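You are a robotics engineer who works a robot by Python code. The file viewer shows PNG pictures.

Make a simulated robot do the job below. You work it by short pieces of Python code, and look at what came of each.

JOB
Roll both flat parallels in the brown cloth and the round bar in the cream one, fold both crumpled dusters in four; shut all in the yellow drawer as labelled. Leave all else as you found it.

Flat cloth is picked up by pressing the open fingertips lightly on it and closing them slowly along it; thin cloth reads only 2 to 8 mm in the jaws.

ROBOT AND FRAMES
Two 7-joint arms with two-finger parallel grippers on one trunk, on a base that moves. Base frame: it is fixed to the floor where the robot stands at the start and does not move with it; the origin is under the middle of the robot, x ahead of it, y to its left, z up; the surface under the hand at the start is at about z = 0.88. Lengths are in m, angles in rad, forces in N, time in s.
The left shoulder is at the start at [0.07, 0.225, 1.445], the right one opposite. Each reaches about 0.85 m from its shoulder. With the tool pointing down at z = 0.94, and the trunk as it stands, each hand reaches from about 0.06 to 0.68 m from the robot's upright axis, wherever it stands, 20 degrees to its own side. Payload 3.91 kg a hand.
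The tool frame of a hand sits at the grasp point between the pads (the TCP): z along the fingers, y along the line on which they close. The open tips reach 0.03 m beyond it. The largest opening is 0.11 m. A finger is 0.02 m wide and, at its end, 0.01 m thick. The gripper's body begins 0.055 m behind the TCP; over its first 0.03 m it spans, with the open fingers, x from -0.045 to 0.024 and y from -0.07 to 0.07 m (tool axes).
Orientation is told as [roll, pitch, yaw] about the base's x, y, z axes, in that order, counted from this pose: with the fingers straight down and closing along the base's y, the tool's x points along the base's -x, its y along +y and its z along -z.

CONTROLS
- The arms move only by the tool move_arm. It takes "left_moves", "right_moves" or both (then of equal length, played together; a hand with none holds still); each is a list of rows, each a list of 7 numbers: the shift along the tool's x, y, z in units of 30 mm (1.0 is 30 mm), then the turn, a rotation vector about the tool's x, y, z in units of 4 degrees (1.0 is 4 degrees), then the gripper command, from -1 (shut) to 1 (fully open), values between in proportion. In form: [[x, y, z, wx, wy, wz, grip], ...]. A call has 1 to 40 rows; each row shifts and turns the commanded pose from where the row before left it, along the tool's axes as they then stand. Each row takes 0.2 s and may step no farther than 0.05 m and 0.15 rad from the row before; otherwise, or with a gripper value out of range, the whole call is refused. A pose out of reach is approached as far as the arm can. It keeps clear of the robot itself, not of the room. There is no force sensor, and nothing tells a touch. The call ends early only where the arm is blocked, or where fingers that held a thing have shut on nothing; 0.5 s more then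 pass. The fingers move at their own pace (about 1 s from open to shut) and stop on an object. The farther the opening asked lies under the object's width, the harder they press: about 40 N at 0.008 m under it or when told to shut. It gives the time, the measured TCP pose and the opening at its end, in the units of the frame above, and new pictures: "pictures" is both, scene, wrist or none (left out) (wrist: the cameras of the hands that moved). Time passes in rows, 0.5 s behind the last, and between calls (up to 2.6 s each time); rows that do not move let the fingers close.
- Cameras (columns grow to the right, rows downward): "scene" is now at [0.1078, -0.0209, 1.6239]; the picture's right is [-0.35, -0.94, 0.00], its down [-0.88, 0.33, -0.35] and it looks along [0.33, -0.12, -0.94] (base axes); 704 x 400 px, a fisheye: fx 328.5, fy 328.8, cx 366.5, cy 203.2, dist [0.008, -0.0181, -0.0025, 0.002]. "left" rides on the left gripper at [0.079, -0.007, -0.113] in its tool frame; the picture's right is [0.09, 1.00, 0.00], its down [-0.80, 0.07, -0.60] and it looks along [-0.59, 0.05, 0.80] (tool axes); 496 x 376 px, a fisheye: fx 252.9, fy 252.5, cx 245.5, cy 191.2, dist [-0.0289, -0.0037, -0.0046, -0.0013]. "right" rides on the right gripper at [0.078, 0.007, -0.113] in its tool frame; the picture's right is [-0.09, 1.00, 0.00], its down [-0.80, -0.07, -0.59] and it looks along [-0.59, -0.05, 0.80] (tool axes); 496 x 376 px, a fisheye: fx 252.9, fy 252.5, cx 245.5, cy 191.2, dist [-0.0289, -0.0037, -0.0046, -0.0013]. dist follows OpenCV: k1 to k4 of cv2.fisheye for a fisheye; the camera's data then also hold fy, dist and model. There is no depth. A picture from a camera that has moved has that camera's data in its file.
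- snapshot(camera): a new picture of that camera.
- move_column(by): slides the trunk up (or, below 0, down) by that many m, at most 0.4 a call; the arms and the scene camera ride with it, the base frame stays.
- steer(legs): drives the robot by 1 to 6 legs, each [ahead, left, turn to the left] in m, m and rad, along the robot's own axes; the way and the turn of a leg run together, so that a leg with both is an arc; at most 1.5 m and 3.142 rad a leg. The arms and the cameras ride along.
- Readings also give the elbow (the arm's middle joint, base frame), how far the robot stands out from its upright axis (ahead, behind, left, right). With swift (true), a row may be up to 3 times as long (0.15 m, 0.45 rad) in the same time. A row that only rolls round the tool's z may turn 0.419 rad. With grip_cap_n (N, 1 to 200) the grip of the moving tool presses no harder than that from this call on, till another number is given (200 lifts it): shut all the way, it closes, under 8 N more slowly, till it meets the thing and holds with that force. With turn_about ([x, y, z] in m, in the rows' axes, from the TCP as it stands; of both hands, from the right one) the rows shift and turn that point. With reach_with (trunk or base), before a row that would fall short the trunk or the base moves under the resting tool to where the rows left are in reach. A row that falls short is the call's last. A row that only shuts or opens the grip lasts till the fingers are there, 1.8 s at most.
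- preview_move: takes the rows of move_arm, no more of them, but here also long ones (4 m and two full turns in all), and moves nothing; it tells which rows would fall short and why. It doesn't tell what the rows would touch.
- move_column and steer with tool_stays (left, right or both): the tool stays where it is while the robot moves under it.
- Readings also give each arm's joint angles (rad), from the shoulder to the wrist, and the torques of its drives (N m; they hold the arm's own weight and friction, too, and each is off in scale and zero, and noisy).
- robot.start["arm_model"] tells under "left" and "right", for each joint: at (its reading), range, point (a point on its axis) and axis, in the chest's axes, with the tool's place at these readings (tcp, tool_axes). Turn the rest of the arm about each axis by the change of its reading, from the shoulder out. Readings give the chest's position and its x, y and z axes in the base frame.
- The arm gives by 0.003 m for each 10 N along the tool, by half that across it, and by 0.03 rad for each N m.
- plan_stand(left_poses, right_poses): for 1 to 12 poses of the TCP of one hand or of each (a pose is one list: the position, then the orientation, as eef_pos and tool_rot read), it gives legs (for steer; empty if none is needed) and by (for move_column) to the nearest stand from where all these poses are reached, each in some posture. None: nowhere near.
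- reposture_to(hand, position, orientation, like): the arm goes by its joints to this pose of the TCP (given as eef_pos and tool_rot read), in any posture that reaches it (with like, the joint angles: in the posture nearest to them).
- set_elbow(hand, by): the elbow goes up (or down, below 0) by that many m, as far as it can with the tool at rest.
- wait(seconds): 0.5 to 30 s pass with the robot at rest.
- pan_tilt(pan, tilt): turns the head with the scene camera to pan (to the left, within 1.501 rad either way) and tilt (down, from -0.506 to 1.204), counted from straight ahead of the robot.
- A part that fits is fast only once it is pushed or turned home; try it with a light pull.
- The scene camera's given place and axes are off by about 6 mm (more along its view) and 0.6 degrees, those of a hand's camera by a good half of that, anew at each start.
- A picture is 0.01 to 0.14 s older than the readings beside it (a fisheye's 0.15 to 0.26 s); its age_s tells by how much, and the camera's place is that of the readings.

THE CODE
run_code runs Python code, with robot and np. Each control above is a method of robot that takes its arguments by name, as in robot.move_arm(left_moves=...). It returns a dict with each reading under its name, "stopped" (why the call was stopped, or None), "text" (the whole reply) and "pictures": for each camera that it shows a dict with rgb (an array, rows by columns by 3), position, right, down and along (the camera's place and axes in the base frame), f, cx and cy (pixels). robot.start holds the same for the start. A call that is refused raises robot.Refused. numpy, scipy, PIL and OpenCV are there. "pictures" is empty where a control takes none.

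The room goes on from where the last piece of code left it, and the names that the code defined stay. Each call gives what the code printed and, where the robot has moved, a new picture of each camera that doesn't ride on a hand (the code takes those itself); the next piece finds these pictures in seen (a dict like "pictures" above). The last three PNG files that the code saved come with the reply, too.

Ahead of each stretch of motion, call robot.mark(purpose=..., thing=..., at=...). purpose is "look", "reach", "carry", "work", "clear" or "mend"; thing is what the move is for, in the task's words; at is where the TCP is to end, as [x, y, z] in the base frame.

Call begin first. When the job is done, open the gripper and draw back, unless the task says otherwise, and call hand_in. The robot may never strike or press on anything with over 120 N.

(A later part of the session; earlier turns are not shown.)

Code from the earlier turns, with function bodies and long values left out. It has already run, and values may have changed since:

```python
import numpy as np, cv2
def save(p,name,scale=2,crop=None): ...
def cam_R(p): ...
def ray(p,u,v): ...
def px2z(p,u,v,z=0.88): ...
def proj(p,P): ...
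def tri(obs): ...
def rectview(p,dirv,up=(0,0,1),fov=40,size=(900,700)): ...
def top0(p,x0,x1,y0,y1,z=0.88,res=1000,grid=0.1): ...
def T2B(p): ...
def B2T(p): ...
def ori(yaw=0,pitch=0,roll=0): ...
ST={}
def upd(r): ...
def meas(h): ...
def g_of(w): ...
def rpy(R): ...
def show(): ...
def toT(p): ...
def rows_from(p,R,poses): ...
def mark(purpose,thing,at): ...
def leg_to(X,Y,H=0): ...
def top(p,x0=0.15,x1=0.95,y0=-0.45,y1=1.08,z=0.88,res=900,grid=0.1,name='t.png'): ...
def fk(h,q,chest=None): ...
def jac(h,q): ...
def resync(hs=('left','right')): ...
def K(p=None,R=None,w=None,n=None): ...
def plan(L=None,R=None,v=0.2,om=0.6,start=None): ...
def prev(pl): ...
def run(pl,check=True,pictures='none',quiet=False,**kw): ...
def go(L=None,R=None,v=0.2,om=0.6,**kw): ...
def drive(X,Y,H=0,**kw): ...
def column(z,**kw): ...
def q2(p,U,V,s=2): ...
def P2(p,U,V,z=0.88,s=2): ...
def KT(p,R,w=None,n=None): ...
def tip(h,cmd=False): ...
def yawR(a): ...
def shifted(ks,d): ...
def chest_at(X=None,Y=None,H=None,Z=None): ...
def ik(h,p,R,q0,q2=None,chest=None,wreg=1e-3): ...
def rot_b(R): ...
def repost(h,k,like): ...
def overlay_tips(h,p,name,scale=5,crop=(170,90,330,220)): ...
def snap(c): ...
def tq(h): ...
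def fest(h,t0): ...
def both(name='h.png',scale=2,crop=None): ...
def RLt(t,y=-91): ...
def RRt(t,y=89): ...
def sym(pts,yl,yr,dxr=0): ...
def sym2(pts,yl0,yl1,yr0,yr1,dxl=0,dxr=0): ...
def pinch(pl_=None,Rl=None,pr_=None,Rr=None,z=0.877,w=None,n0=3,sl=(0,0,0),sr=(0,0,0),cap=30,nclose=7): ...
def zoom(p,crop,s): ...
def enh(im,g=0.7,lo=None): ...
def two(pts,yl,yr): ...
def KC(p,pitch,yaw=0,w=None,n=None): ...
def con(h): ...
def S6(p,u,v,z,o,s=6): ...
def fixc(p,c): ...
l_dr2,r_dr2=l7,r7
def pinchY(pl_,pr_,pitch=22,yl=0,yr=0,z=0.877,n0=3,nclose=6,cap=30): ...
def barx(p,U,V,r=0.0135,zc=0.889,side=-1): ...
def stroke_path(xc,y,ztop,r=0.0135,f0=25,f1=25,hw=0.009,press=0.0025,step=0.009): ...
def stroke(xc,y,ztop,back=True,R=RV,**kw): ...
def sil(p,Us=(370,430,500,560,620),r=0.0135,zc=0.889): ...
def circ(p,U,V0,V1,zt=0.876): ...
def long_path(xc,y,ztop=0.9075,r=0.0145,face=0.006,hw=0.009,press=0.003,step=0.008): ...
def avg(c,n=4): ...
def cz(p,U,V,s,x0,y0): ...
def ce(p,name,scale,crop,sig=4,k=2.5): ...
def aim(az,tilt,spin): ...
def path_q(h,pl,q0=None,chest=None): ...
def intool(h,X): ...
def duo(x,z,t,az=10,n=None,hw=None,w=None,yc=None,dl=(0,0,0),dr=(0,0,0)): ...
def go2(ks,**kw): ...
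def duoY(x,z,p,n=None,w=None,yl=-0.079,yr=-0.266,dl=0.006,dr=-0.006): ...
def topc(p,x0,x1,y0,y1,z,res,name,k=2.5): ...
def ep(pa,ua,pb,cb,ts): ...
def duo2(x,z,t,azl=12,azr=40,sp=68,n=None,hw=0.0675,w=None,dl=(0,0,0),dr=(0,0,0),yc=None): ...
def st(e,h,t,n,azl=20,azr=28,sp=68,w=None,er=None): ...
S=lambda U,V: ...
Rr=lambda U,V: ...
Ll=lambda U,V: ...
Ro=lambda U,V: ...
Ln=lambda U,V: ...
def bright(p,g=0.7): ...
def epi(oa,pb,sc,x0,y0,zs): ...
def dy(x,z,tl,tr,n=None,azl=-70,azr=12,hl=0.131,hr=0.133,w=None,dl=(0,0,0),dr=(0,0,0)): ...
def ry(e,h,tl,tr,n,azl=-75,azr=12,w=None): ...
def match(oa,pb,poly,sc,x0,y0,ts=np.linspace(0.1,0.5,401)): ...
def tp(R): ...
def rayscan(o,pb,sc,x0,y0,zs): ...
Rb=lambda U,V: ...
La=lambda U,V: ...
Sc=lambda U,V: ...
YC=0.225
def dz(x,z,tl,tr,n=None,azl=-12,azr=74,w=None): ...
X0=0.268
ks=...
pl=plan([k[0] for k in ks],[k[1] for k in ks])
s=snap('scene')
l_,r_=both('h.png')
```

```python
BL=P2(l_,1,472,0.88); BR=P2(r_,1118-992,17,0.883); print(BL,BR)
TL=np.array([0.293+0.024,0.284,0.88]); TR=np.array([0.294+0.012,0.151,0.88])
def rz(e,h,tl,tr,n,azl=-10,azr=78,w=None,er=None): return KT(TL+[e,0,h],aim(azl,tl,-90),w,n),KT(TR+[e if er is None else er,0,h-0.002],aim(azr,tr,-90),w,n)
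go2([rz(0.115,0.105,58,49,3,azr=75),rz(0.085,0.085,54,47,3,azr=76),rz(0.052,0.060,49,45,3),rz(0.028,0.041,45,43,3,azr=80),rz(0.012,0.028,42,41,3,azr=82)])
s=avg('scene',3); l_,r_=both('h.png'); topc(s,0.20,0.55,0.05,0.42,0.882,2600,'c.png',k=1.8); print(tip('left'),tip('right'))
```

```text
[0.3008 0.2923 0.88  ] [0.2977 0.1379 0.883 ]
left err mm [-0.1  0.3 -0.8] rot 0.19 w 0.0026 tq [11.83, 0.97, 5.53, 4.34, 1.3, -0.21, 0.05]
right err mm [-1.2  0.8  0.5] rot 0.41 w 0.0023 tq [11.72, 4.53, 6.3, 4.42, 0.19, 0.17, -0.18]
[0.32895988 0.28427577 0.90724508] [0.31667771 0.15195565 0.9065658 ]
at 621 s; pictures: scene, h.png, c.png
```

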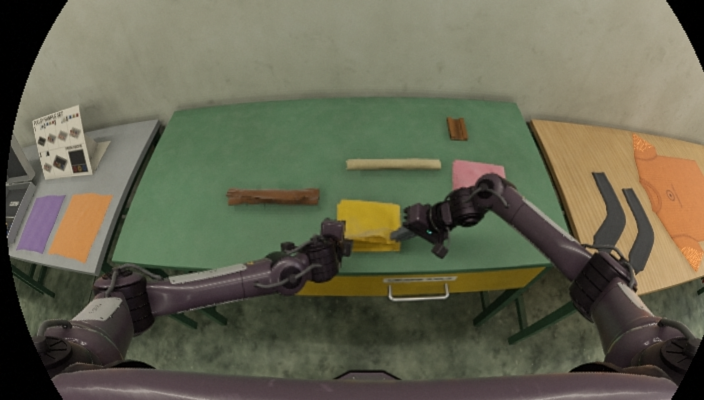

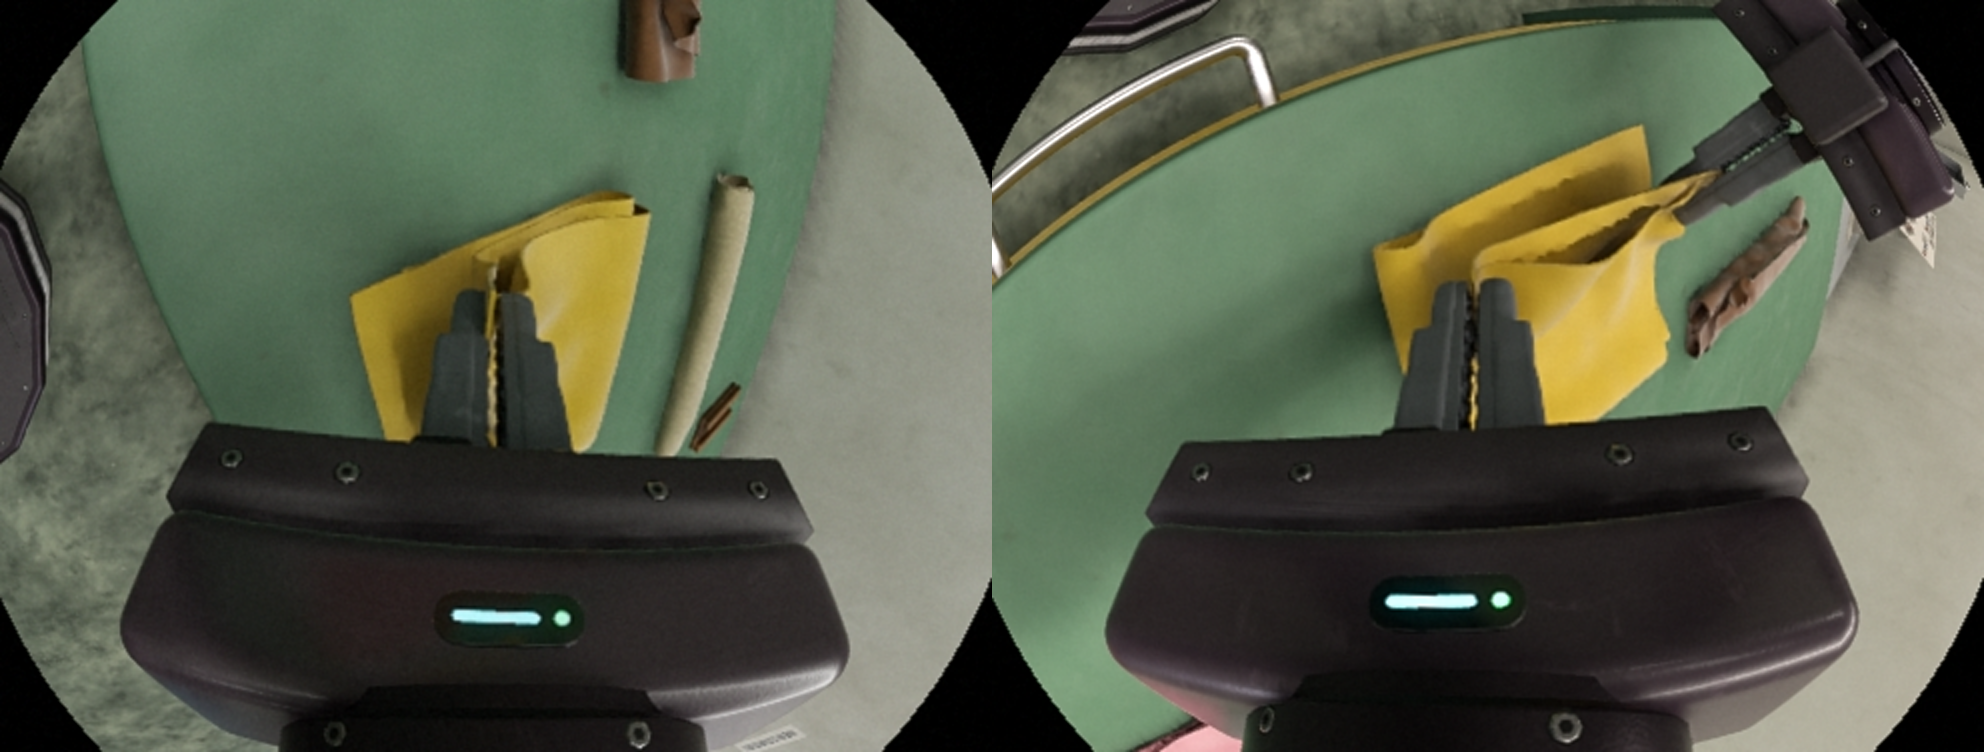

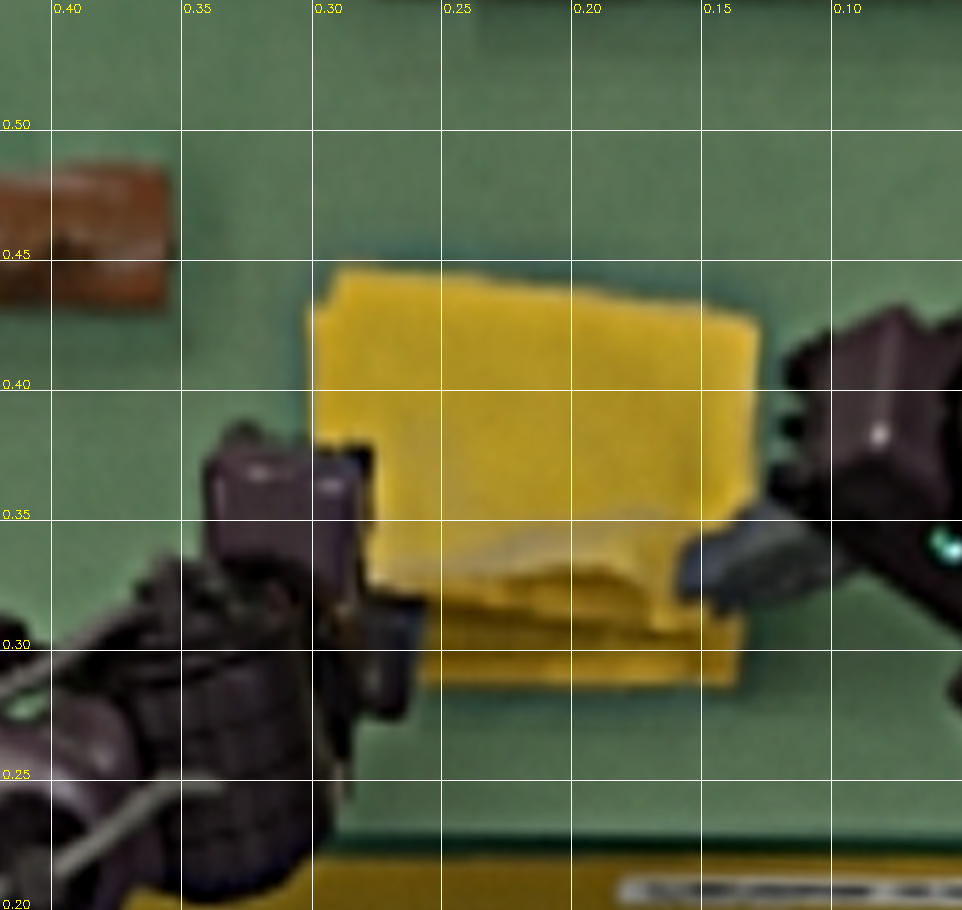

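```python
print('BL',tri([q2(l_,350,296),q2(r_,1643-992,125)]))
print('BR',P2(r_,1374-992,247,0.883))
print('foldL outer',tri([q2(l_,650,213),q2(r_,1667-992,362)]),P2(l_,650,213,0.886))
print('foldL inner',tri([q2(l_,633,198),q2(r_,1670-992,335)]),P2(l_,633,198,0.886))
print('foldR',P2(l_,586,448,0.888),P2(l_,586,448,0.895))
l_=avg('left',3); r_=avg('right',3); ce(l_,'a.png',7,(165,85,335,235),k=1.8); ce(r_,'b.png',6,(175,50,375,225),k=1.8); ce(s,'c.png',14,(325,190,415,260),k=2)
```

```text
BL (array([0.29438469, 0.2976051 , 0.88048912]), [array([ 1. , -0.2]), array([-0.3, -0.6])])
BR [0.2909 0.1363 0.883 ]
foldL outer (array([0.43658174, 0.2869036 , 0.89947005]), [array([2.6, 0.5]), array([-1.4, -1.4])]) [0.4549 0.2776 0.886 ]
foldL inner (array([0.42402595, 0.29671544, 0.89596619]), [array([1.6, 0.3]), array([-0.8, -0.8])]) [0.4371 0.2904 0.886 ]
foldR [0.4184 0.1269 0.888 ] [0.4082 0.1416 0.895 ]
at 621 s; pictures: a.png, b.png, c.png
```

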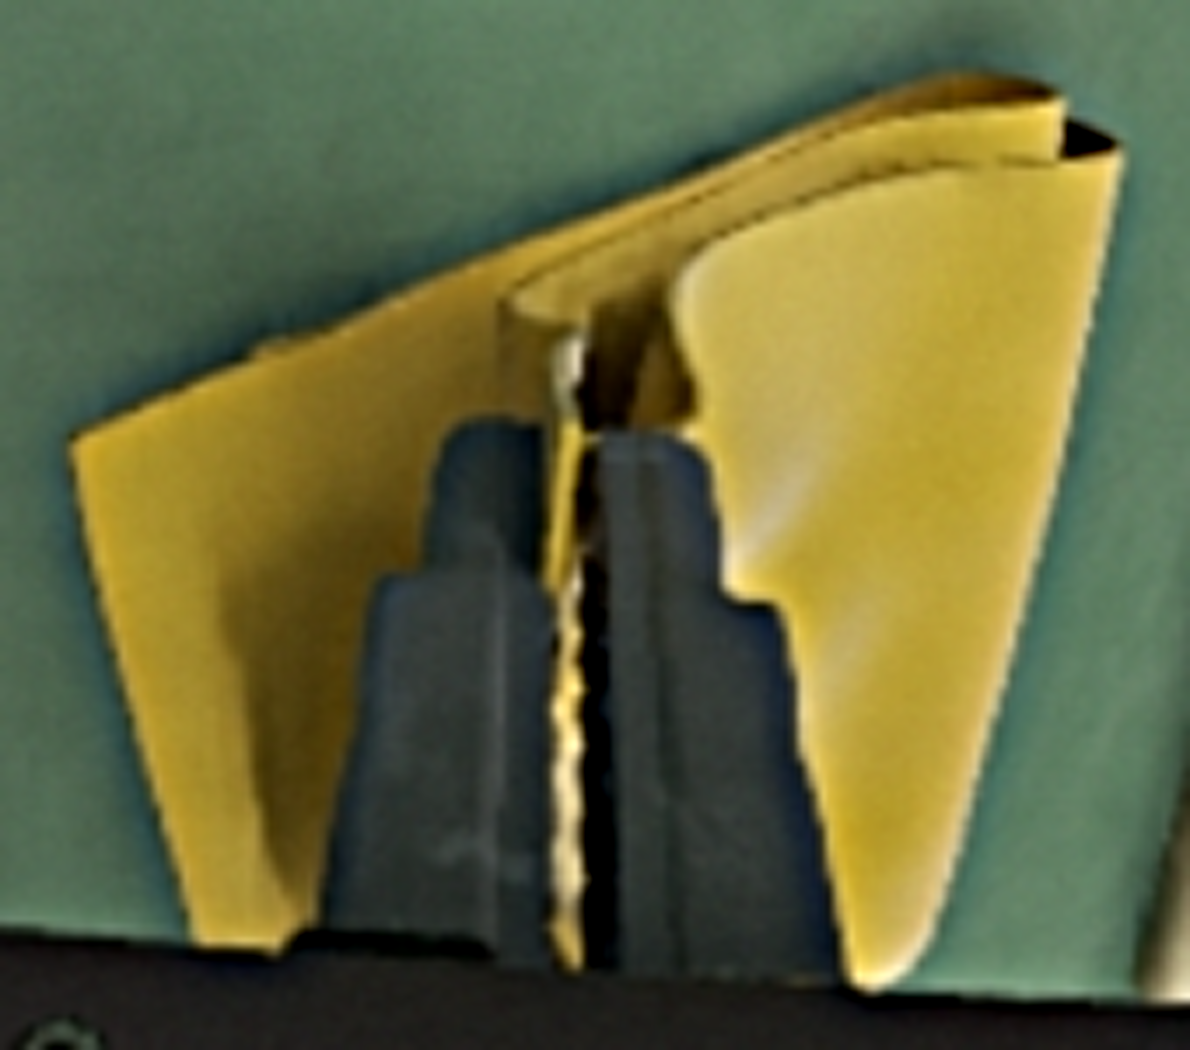

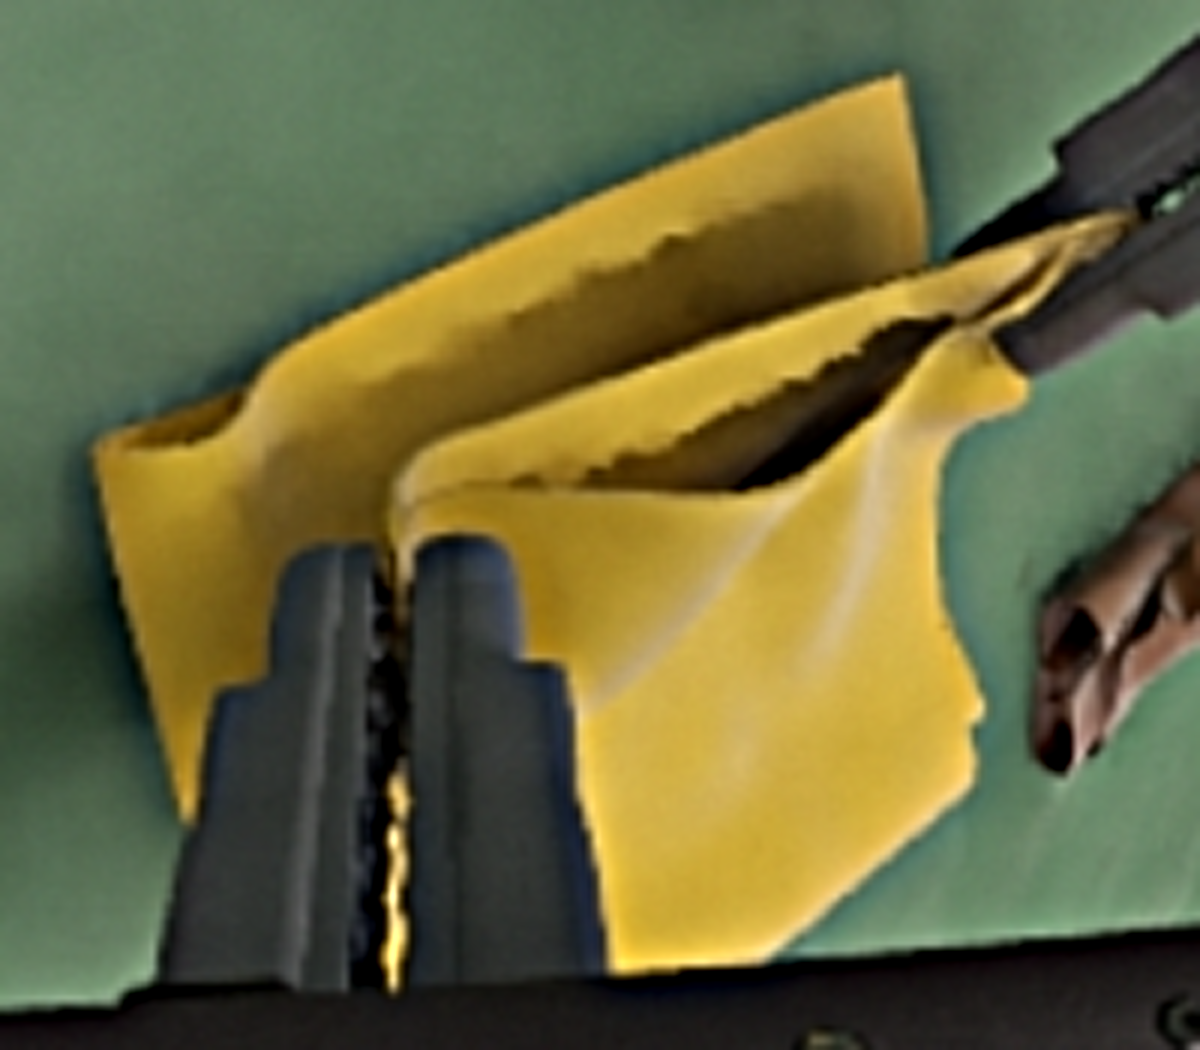

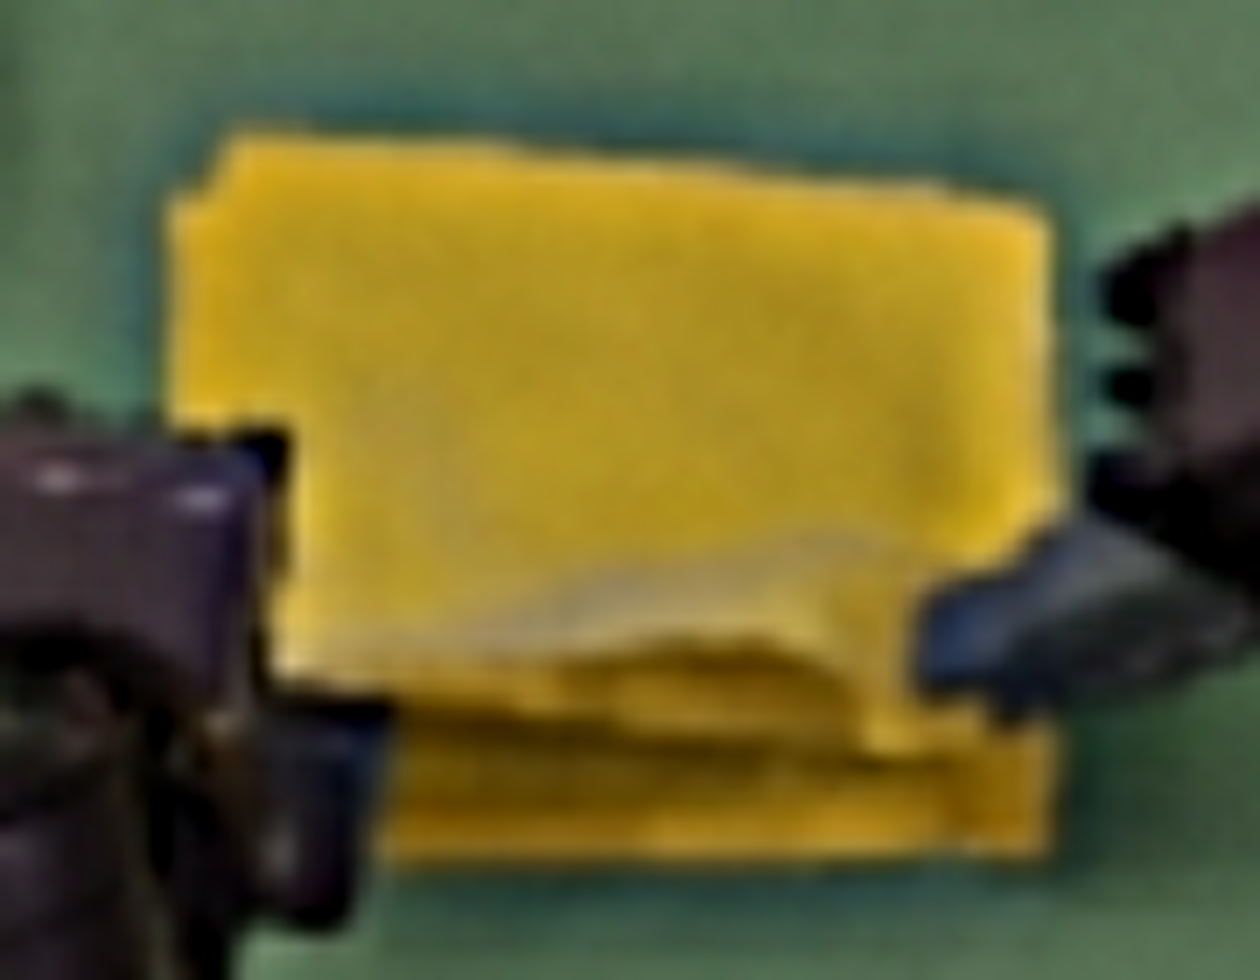

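```python
mark('mend','yellow duster: move the second fold out to half length',(0.31,0.22,0.925))
go2([rz(0.06,0.085,52,46,4,azr=77),rz(0.145,0.118,60,50,5,azr=75,er=0.15),rz(0.168,0.100,60,50,3,azr=75,er=0.178),rz(0.135,0.070,55,48,3,azr=76,er=0.145),rz(0.085,0.040,48,45,4,er=0.093),rz(0.04,0.028,44,43,4,azr=80,er=0.046),rz(0.010,0.024,42,41,3,azr=82,er=0.012)])
s=avg('scene',3); l_=avg('left',3); r_=avg('right',3); topc(s,0.20,0.55,0.05,0.42,0.882,2600,'c.png',k=1.8); print(tip('left'),tip('right'))
ce(l_,'a.png',6,(165,75,355,235),k=1.8); ce(r_,'b.png',6,(175,50,375,225),k=1.8)
```

```text
left err mm [-1.3 -0.4 -0.7] rot 0.34 w 0.0026 tq [11.96, 0.9, 5.79, 4.2, 1.2, -0.12, 0.07]
right err mm [-1.9 -0.2  1.3] rot 0.35 w 0.0023 tq [12.92, 3.3, 6.7, 0.56, 0.44, 0.2, -0.18]
[0.325758   0.28358509 0.90340557] [0.31632926 0.15078938 0.90328677]
at 627 s; pictures: scene, c.png, a.png, b.png
```

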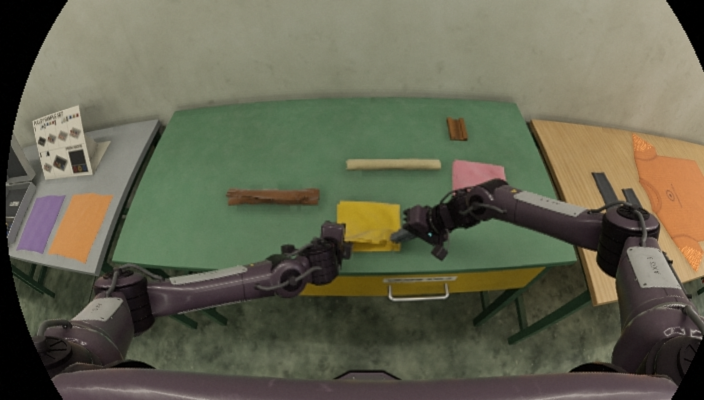

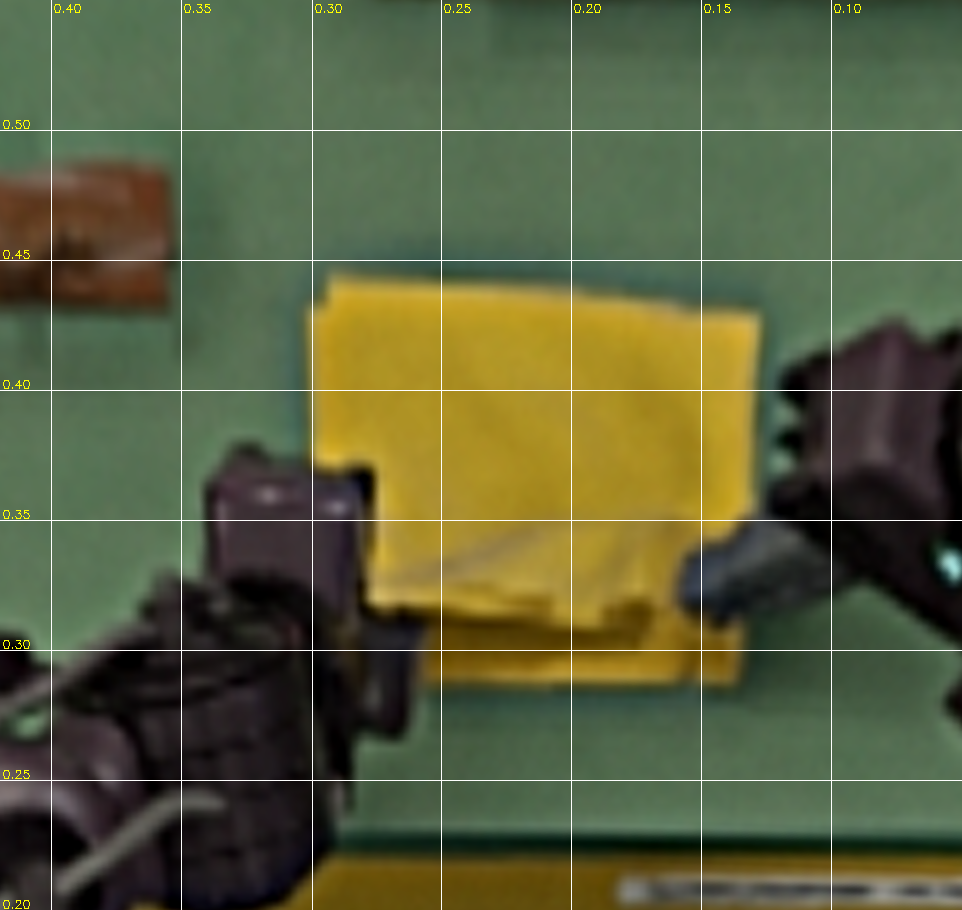

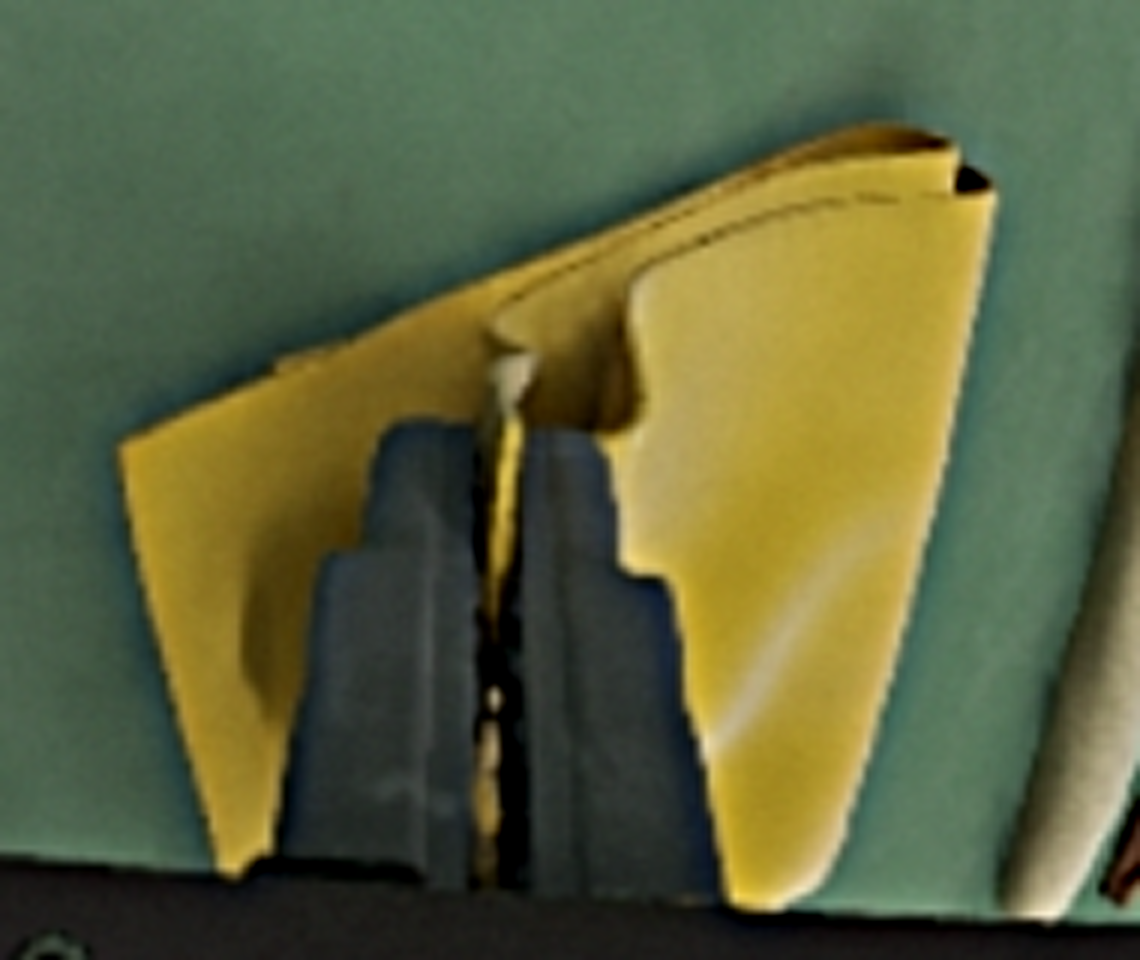

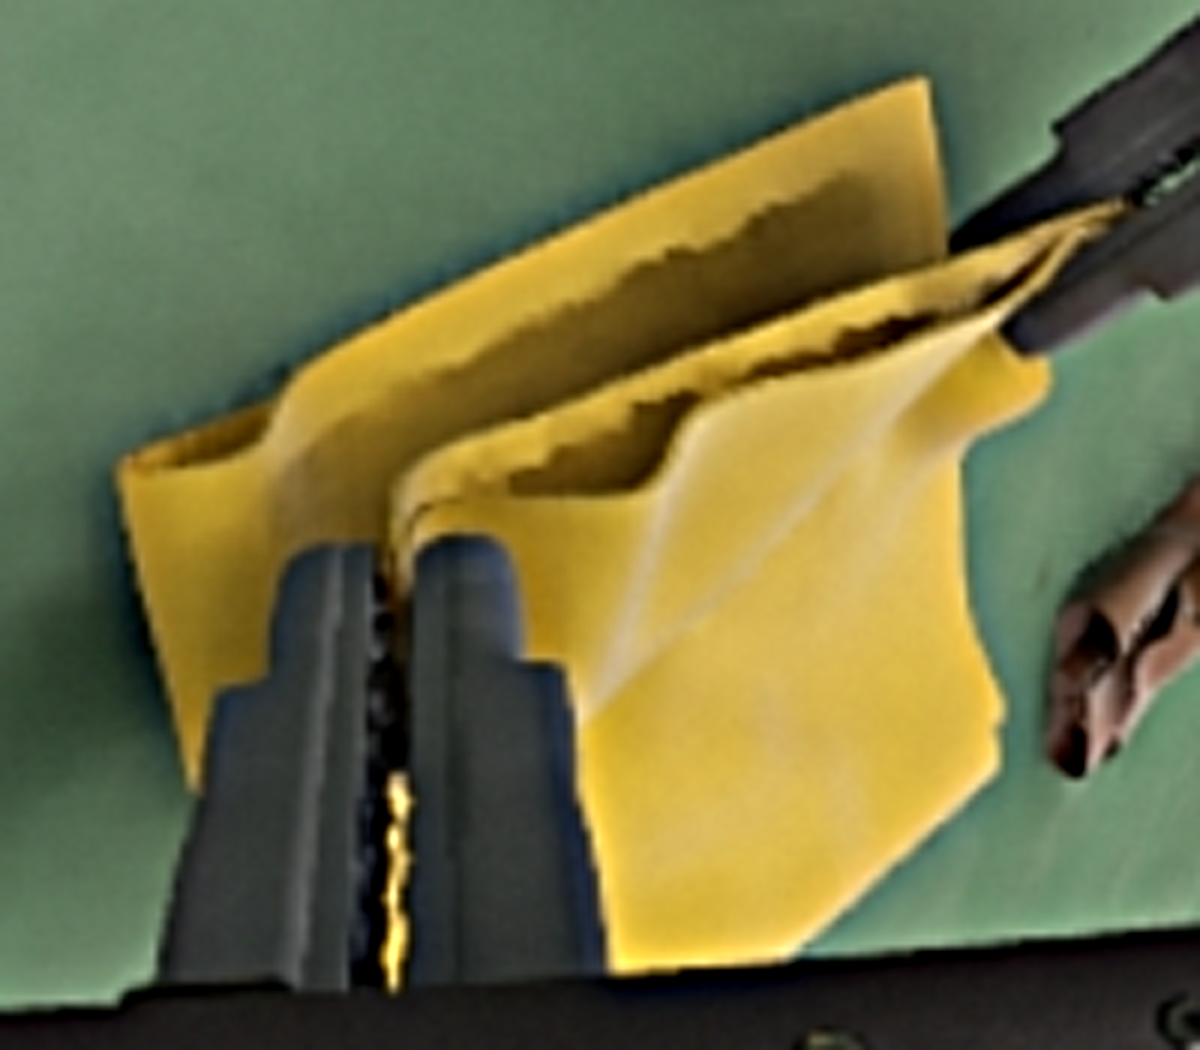

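```python
RL1=aim(-10,42,-90); RR1=aim(82,41,-90)
pL=np.array([0.320,0.284,0.901]); pR=np.array([0.311,0.150,0.902])
mark('clear','yellow duster: let go after the second fold',(0.28,0.22,0.99))
L=[KT(pL,RL1,n=2),K(w=0.02,n=3),KT(pL+[-0.032,0.006,0.014],RL1,n=3),KT(pL+[-0.04,0.03,0.09],aim(-12,35,-90),n=3)]
R=[KT(pR,RR1,n=2),K(w=0.02,n=3),KT(pR+[-0.004,-0.028,0.014],RR1,n=3),KT(pR+[-0.02,-0.06,0.08],aim(70,36,-72),n=3)]
go(L,R)
s=avg('scene',3); l_=avg('left',3); r_=avg('right',3); topc(s,0.20,0.55,0.05,0.42,0.882,2600,'c.png',k=1.8); both('h.png'); show()
```

```text
left err mm [-2.  -0.2  0.4] rot 0.44 w 0.0198 tq [10.32, 1.72, 5.73, 5.46, 0.85, 0.04, 0.07]
right err mm [-1.7 -0.3  1. ] rot 0.18 w 0.0195 tq [10.87, 2.78, 8.82, 2.34, 0.88, 0.41, -0.1]
left [0.2612 0.3174 1.016 ] rpy [  35.4   -0.1 -101.9] w 0.0198 q [0.489, 0.777, -1.143, 1.944, -0.419, -1.025, -0.079] elb [-0.01  0.65  1.25]
right [0.2833 0.0731 1.0073] rpy [ 34.6 -10.5  -5.4] w 0.0195 q [1.127, 0.955, -1.716, 1.66, -0.56, 0.072, 2.187] elb [ 0.03 -0.23  1.36]
t 631.5 robot [-0.204  0.226] -0.009 chest z 1.4436 stopped None
at 632 s; pictures: scene, c.png, h.png
```

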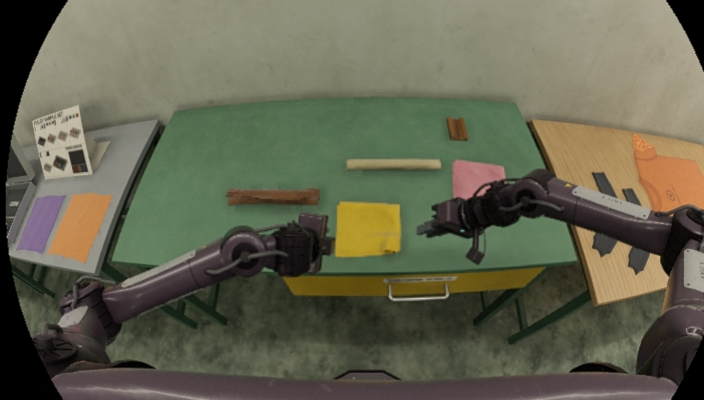

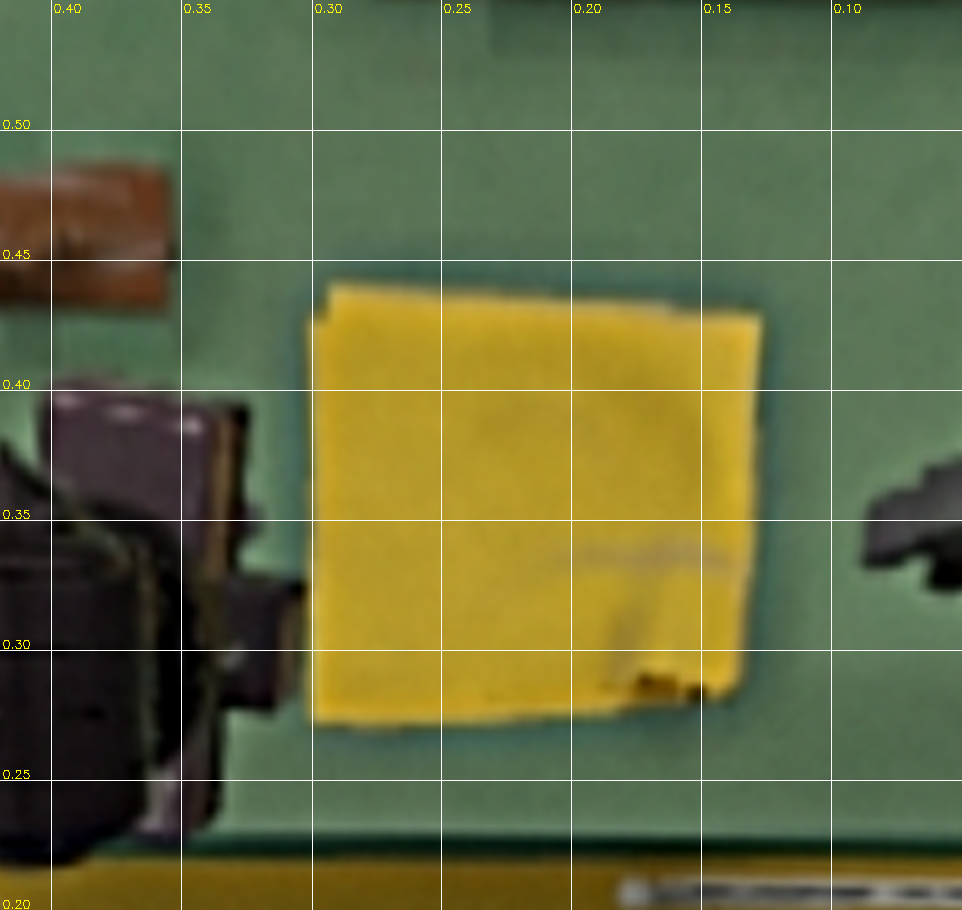

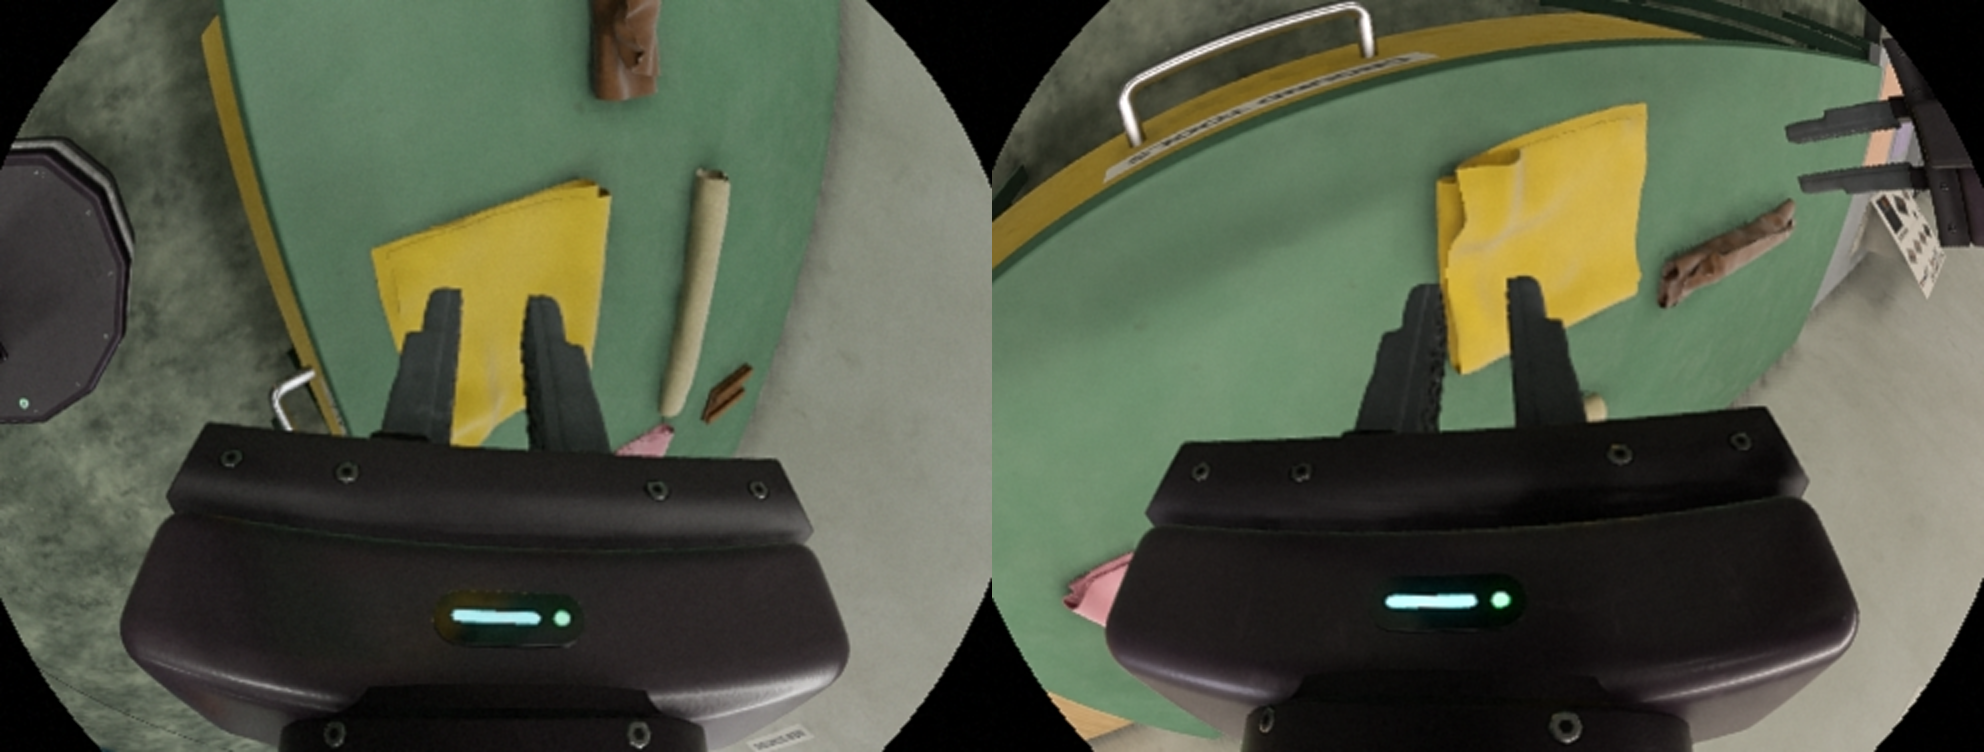

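```python
print({k:v for k,v in ST.items() if 'joint' not in k})
r_h=r_; l_h=l_; s_h=s
ce(r_,'a.png',8,(45,0,225,105),k=1.3); ce(l_,'b.png',10,(120,160,190,225),k=1.3); ce(s,'c.png',12,(372,262,472,312),k=1.5)
```

```text
{'stopped': None, 't': 631.5, 'left_eef_pos': [0.3636, 0.1917, 1.016], 'left_tool_rot': [0.618, -0.002, -2.175], 'left_width': 0.0198, 'left_elbow': [0.238, 0.602, 1.248], 'right_eef_pos': [0.2895, -0.0421, 1.0073], 'right_tool_rot': [0.604, -0.183, -0.492], 'right_width': 0.0195, 'right_elbow': [-0.061, -0.228, 1.36], 'trunk travel left (down, up)': [-0.939, 0.001], 'robot x, y, heading': [-0.101, 0.2871, -0.406], 'stands out': [0.52, 0.26, 0.5, 0.53], 'chest position': [-0.0945, 0.2854, 1.4436], 'chest axes': [[0.9177, -0.3973, -0.0032], [0.3973, 0.9177, 0.0004], [0.0028, -0.0017, 1.0]], 'head pan, tilt': [-0.002, 0.979], 'right hand out of reach, approached as far as the arm can': "row 1 (row 1: the arm would meet the robot's body; short by 0.025 m and 0.0 rad)", 'left hand out of reach, approached as far as the arm can': "row 6 (row 6: the arm would meet the robot's body; short by 0.007 m and 0.0 rad)", 'stopped in row 6 (left hand)': 'the held thing left the tool; the commanded pose is now the measured one', 'stopped in row 9 (right hand)': 'the held thing left the tool; the commanded pose is now the measured one'}
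at 632 s; pictures: a.png, b.png, c.png
```

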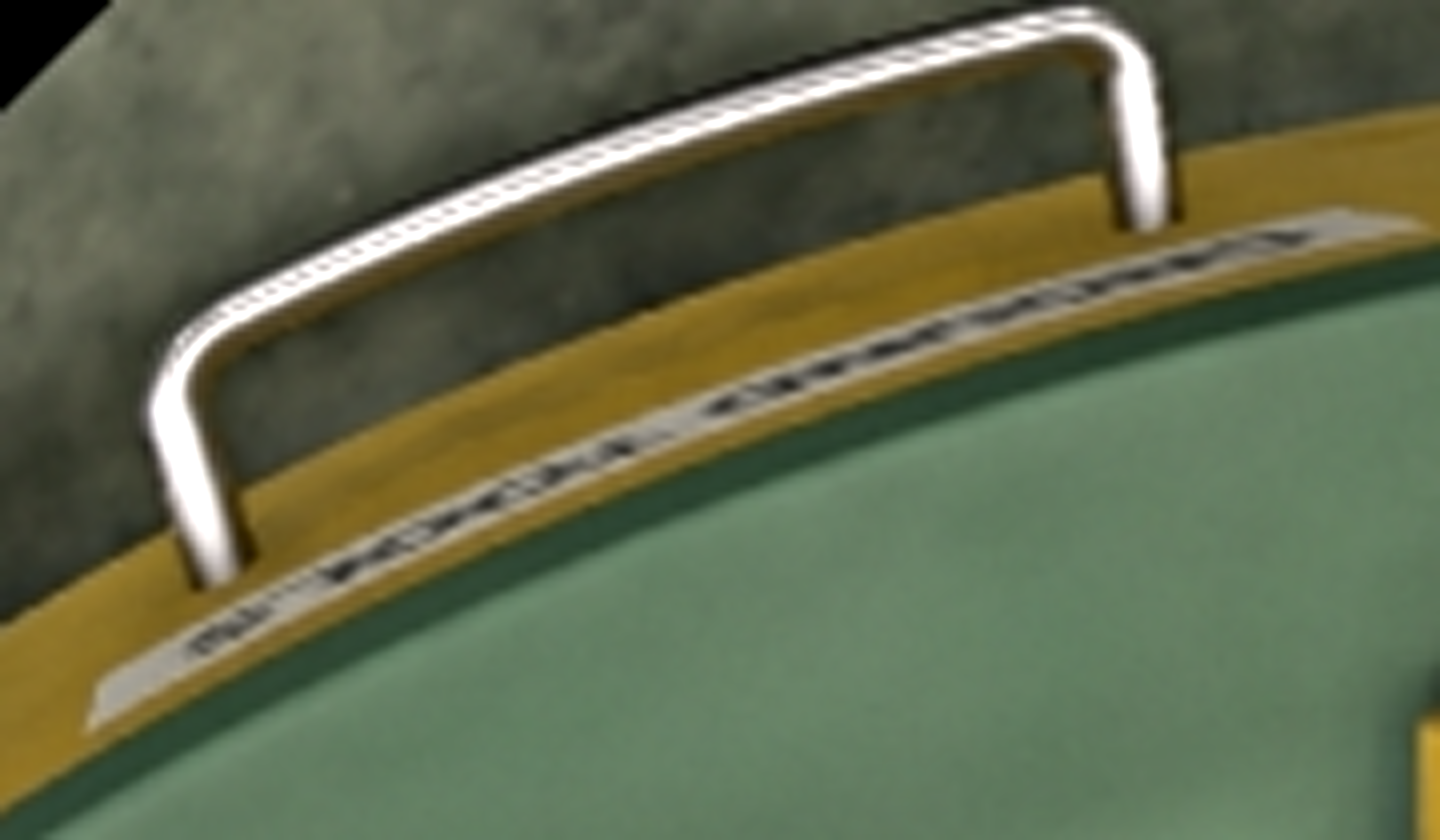

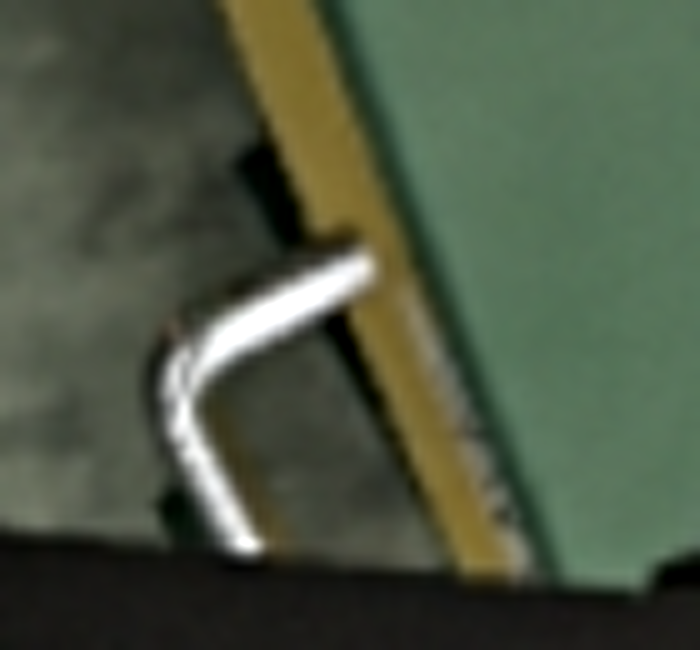

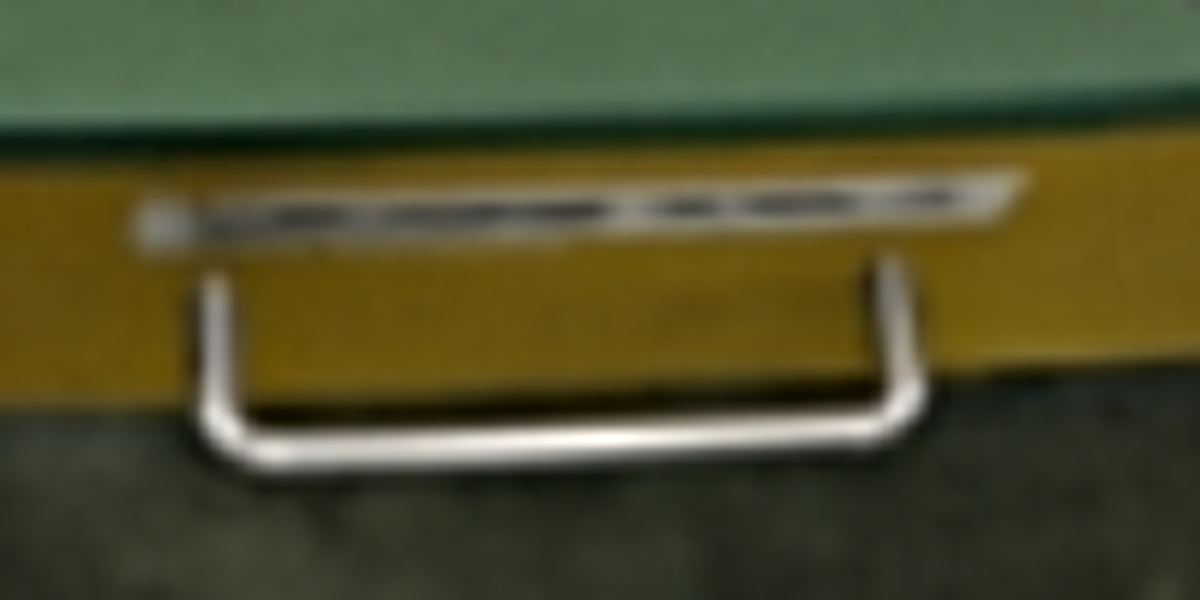

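```python
Ra=lambda U,V: cz(r_h,U,V,8,45,0); Lb=lambda U,V: cz(l_h,U,V,10,120,160); Sc=lambda U,V: cz(s_h,U,V,12,372,262)
print('L foot',tri([Ra(1145,222),Lb(372,262)]),tri([Ra(1145,222),Sc(215,278)]),tri([Ra(1145,222),Lb(372,262),q2(l_dr2,303,38)]) )
print('R foot',tri([Ra(222,578),Sc(888,258)]))
print('L corner',tri([Ra(1112,50),Lb(185,362)]),tri([Ra(1112,50),Sc(228,440)]))
print('R corner',tri([Ra(190,365),Sc(898,412)]))
for z in (0.77,0.78,0.79,0.80):
    print(z,'bar',np.round(px2z(*Ra(650,160),z),4),np.round(px2z(*Sc(560,440),z),4),np.round(px2z(*Lb(232,525),z),4),'feet',np.round(px2z(*Ra(1145,222),z),4),np.round(px2z(*Ra(222,578),z),4))
# front panel: bottom edge and corners
for X in (0.228,0.235,0.24):
    o=np.array(s_h['position'])
    def onX(ob):
        d=ray(*ob); o=np.array(ob[0]['position']); return np.round(o+d*(X-o[0])/d[0],3)
    print(X,onX((s_h,293,295)),onX((s_h,524,288)),onX(Sc(600,385)),onX(Sc(600,155)),onX(q2(l_h,203,35)))
```

```text
L foot (array([0.24259845, 0.1576874 , 0.76722935]), [array([-0.1, -0.3]), array([ 0.2, -0.1])]) (array([0.24073564, 0.15817456, 0.76176568]), [array([-1.6, -1.9]), array([-0.5, -1.2])]) (array([0.24180499, 0.15807259, 0.76594942]), [array([-0.3, -1. ]), array([-0.5, -0.5]), array([-0.8,  1.9])])
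R foot (array([ 0.24425   , -0.00469059,  0.74737413]), [array([-3. , -0.9]), array([-1.3, -1. ])])
L corner (array([0.208689  , 0.15659392, 0.76706376]), [array([-0.1, -1.4]), array([ 1.1, -0.5])]) (array([0.20570574, 0.15784541, 0.75495874]), [array([-3.1, -3.3]), array([-1.1, -2.1])])
R corner (array([ 0.20629315, -0.00109425,  0.74584962]), [array([-4.6, -0.9]), array([-2. , -1.3])])
0.77 bar [0.2072 0.0799 0.77  ] [0.1919 0.0799 0.77  ] [0.2014 0.1236 0.77  ] feet [0.2425 0.1566 0.77  ] [0.2433 0.0005 0.77  ]
0.78 bar [0.2064 0.0781 0.78  ] [0.1889 0.0816 0.78  ] [0.2016 0.1321 0.78  ] feet [0.2407 0.1525 0.78  ] [0.2414 0.0012 0.78  ]
0.79 bar [0.2057 0.0764 0.79  ] [0.1858 0.0833 0.79  ] [0.2018 0.1407 0.79  ] feet [0.2388 0.1483 0.79  ] [0.2395 0.002  0.79  ]
0.8 bar [0.205  0.0747 0.8   ] [0.1828 0.0849 0.8   ] [0.202  0.1492 0.8   ] feet [0.237  0.1442 0.8   ] [0.2377 0.0028 0.8   ]
0.228 [0.228 0.443 0.693] [ 0.228 -0.295  0.678] [0.228 0.057 0.698] [0.228 0.081 0.859] [0.228 0.427 0.867]
0.235 [0.235 0.449 0.671] [ 0.235 -0.307  0.655] [0.235 0.053 0.676] [0.235 0.078 0.841] [0.235 0.433 0.786]
0.24 [0.24  0.452 0.656] [ 0.24  -0.315  0.64 ] [0.24 0.05 0.66] [0.24  0.075 0.828] [0.24  0.438 0.728]
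at 632 s; pictures: none, as the robot has not moved
```

```python
for z in (0.15,0.2,0.25,0.3,0.35):
    print(z,'front',P2(l_h,130,270,z),'left',P2(l_h,40,142,z),'right',P2(l_h,30,420,z),'dark',P2(l_h,4,352,z))
ce(bright(l_h,0.6),'a.png',7,(0,55,90,225),k=1.5)
print(robot.start['text'][:1500])
```

```text
0.15 front [0.0323 0.1169 0.15  ] left [-0.0487  0.4382  0.15  ] right [-0.3487 -0.0446  0.15  ] dark [-0.3074  0.1197  0.15  ]
0.2 front [0.0415 0.1322 0.2   ] left [-0.0353  0.4366  0.2   ] right [-0.3196 -0.0208  0.2   ] dark [-0.2804  0.1348  0.2   ]
0.25 front [0.0507 0.1474 0.25  ] left [-0.0219  0.4351  0.25  ] right [-0.2904  0.0029  0.25  ] dark [-0.2534  0.15    0.25  ]
0.3 front [0.0599 0.1627 0.3   ] left [-0.0084  0.4335  0.3   ] right [-0.2612  0.0267  0.3   ] dark [-0.2264  0.1651  0.3   ]
0.35 front [0.0691 0.178  0.35  ] left [0.005 0.432 0.35 ] right [-0.2321  0.0504  0.35  ] dark [-0.1994  0.1803  0.35  ]
t: 0.0
left_eef_pos: [0.4351, 0.0861, 0.9622]
left_tool_rot: [0.0, 0.002, 0.002]
left_width: 0.11
left_joint angles: [0.024, -0.005, -0.375, 1.623, 0.04, -1.646, 0.337]
left_joint torques: [9.35, -3.98, -0.89, 7.9, 0.0, 0.03, 0.05]
left_elbow: [0.096, 0.216, 1.146]
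right_eef_pos: [0.3598, -0.2603, 0.9739]
right_tool_rot: [-0.002, 0.0, 0.002]
right_width: 0.11
right_joint angles: [-0.302, -0.045, 0.131, 1.965, -0.059, -1.658, -0.082]
right_joint torques: [3.89, 1.03, -0.31, 10.32, 0.06, -0.02, -0.1]
right_elbow: [-0.0, -0.214, 1.153]
trunk travel left (down, up): [-0.94, 0.0]
robot x, y, heading: [0.0029, 0.0019, 0.005]
stands out: [0.48, 0.26, 0.28, 0.33]
chest position: [0.0035, -0.0007, 1.4448]
chest axes: [[1.0, 0.0, -0.0024], [0.0, 1.0, 0.0005], [0.0024, -0.0005, 1.0]]
head pan, tilt: [-0.358, 1.206]
at 632 s; pictures: a.png
```

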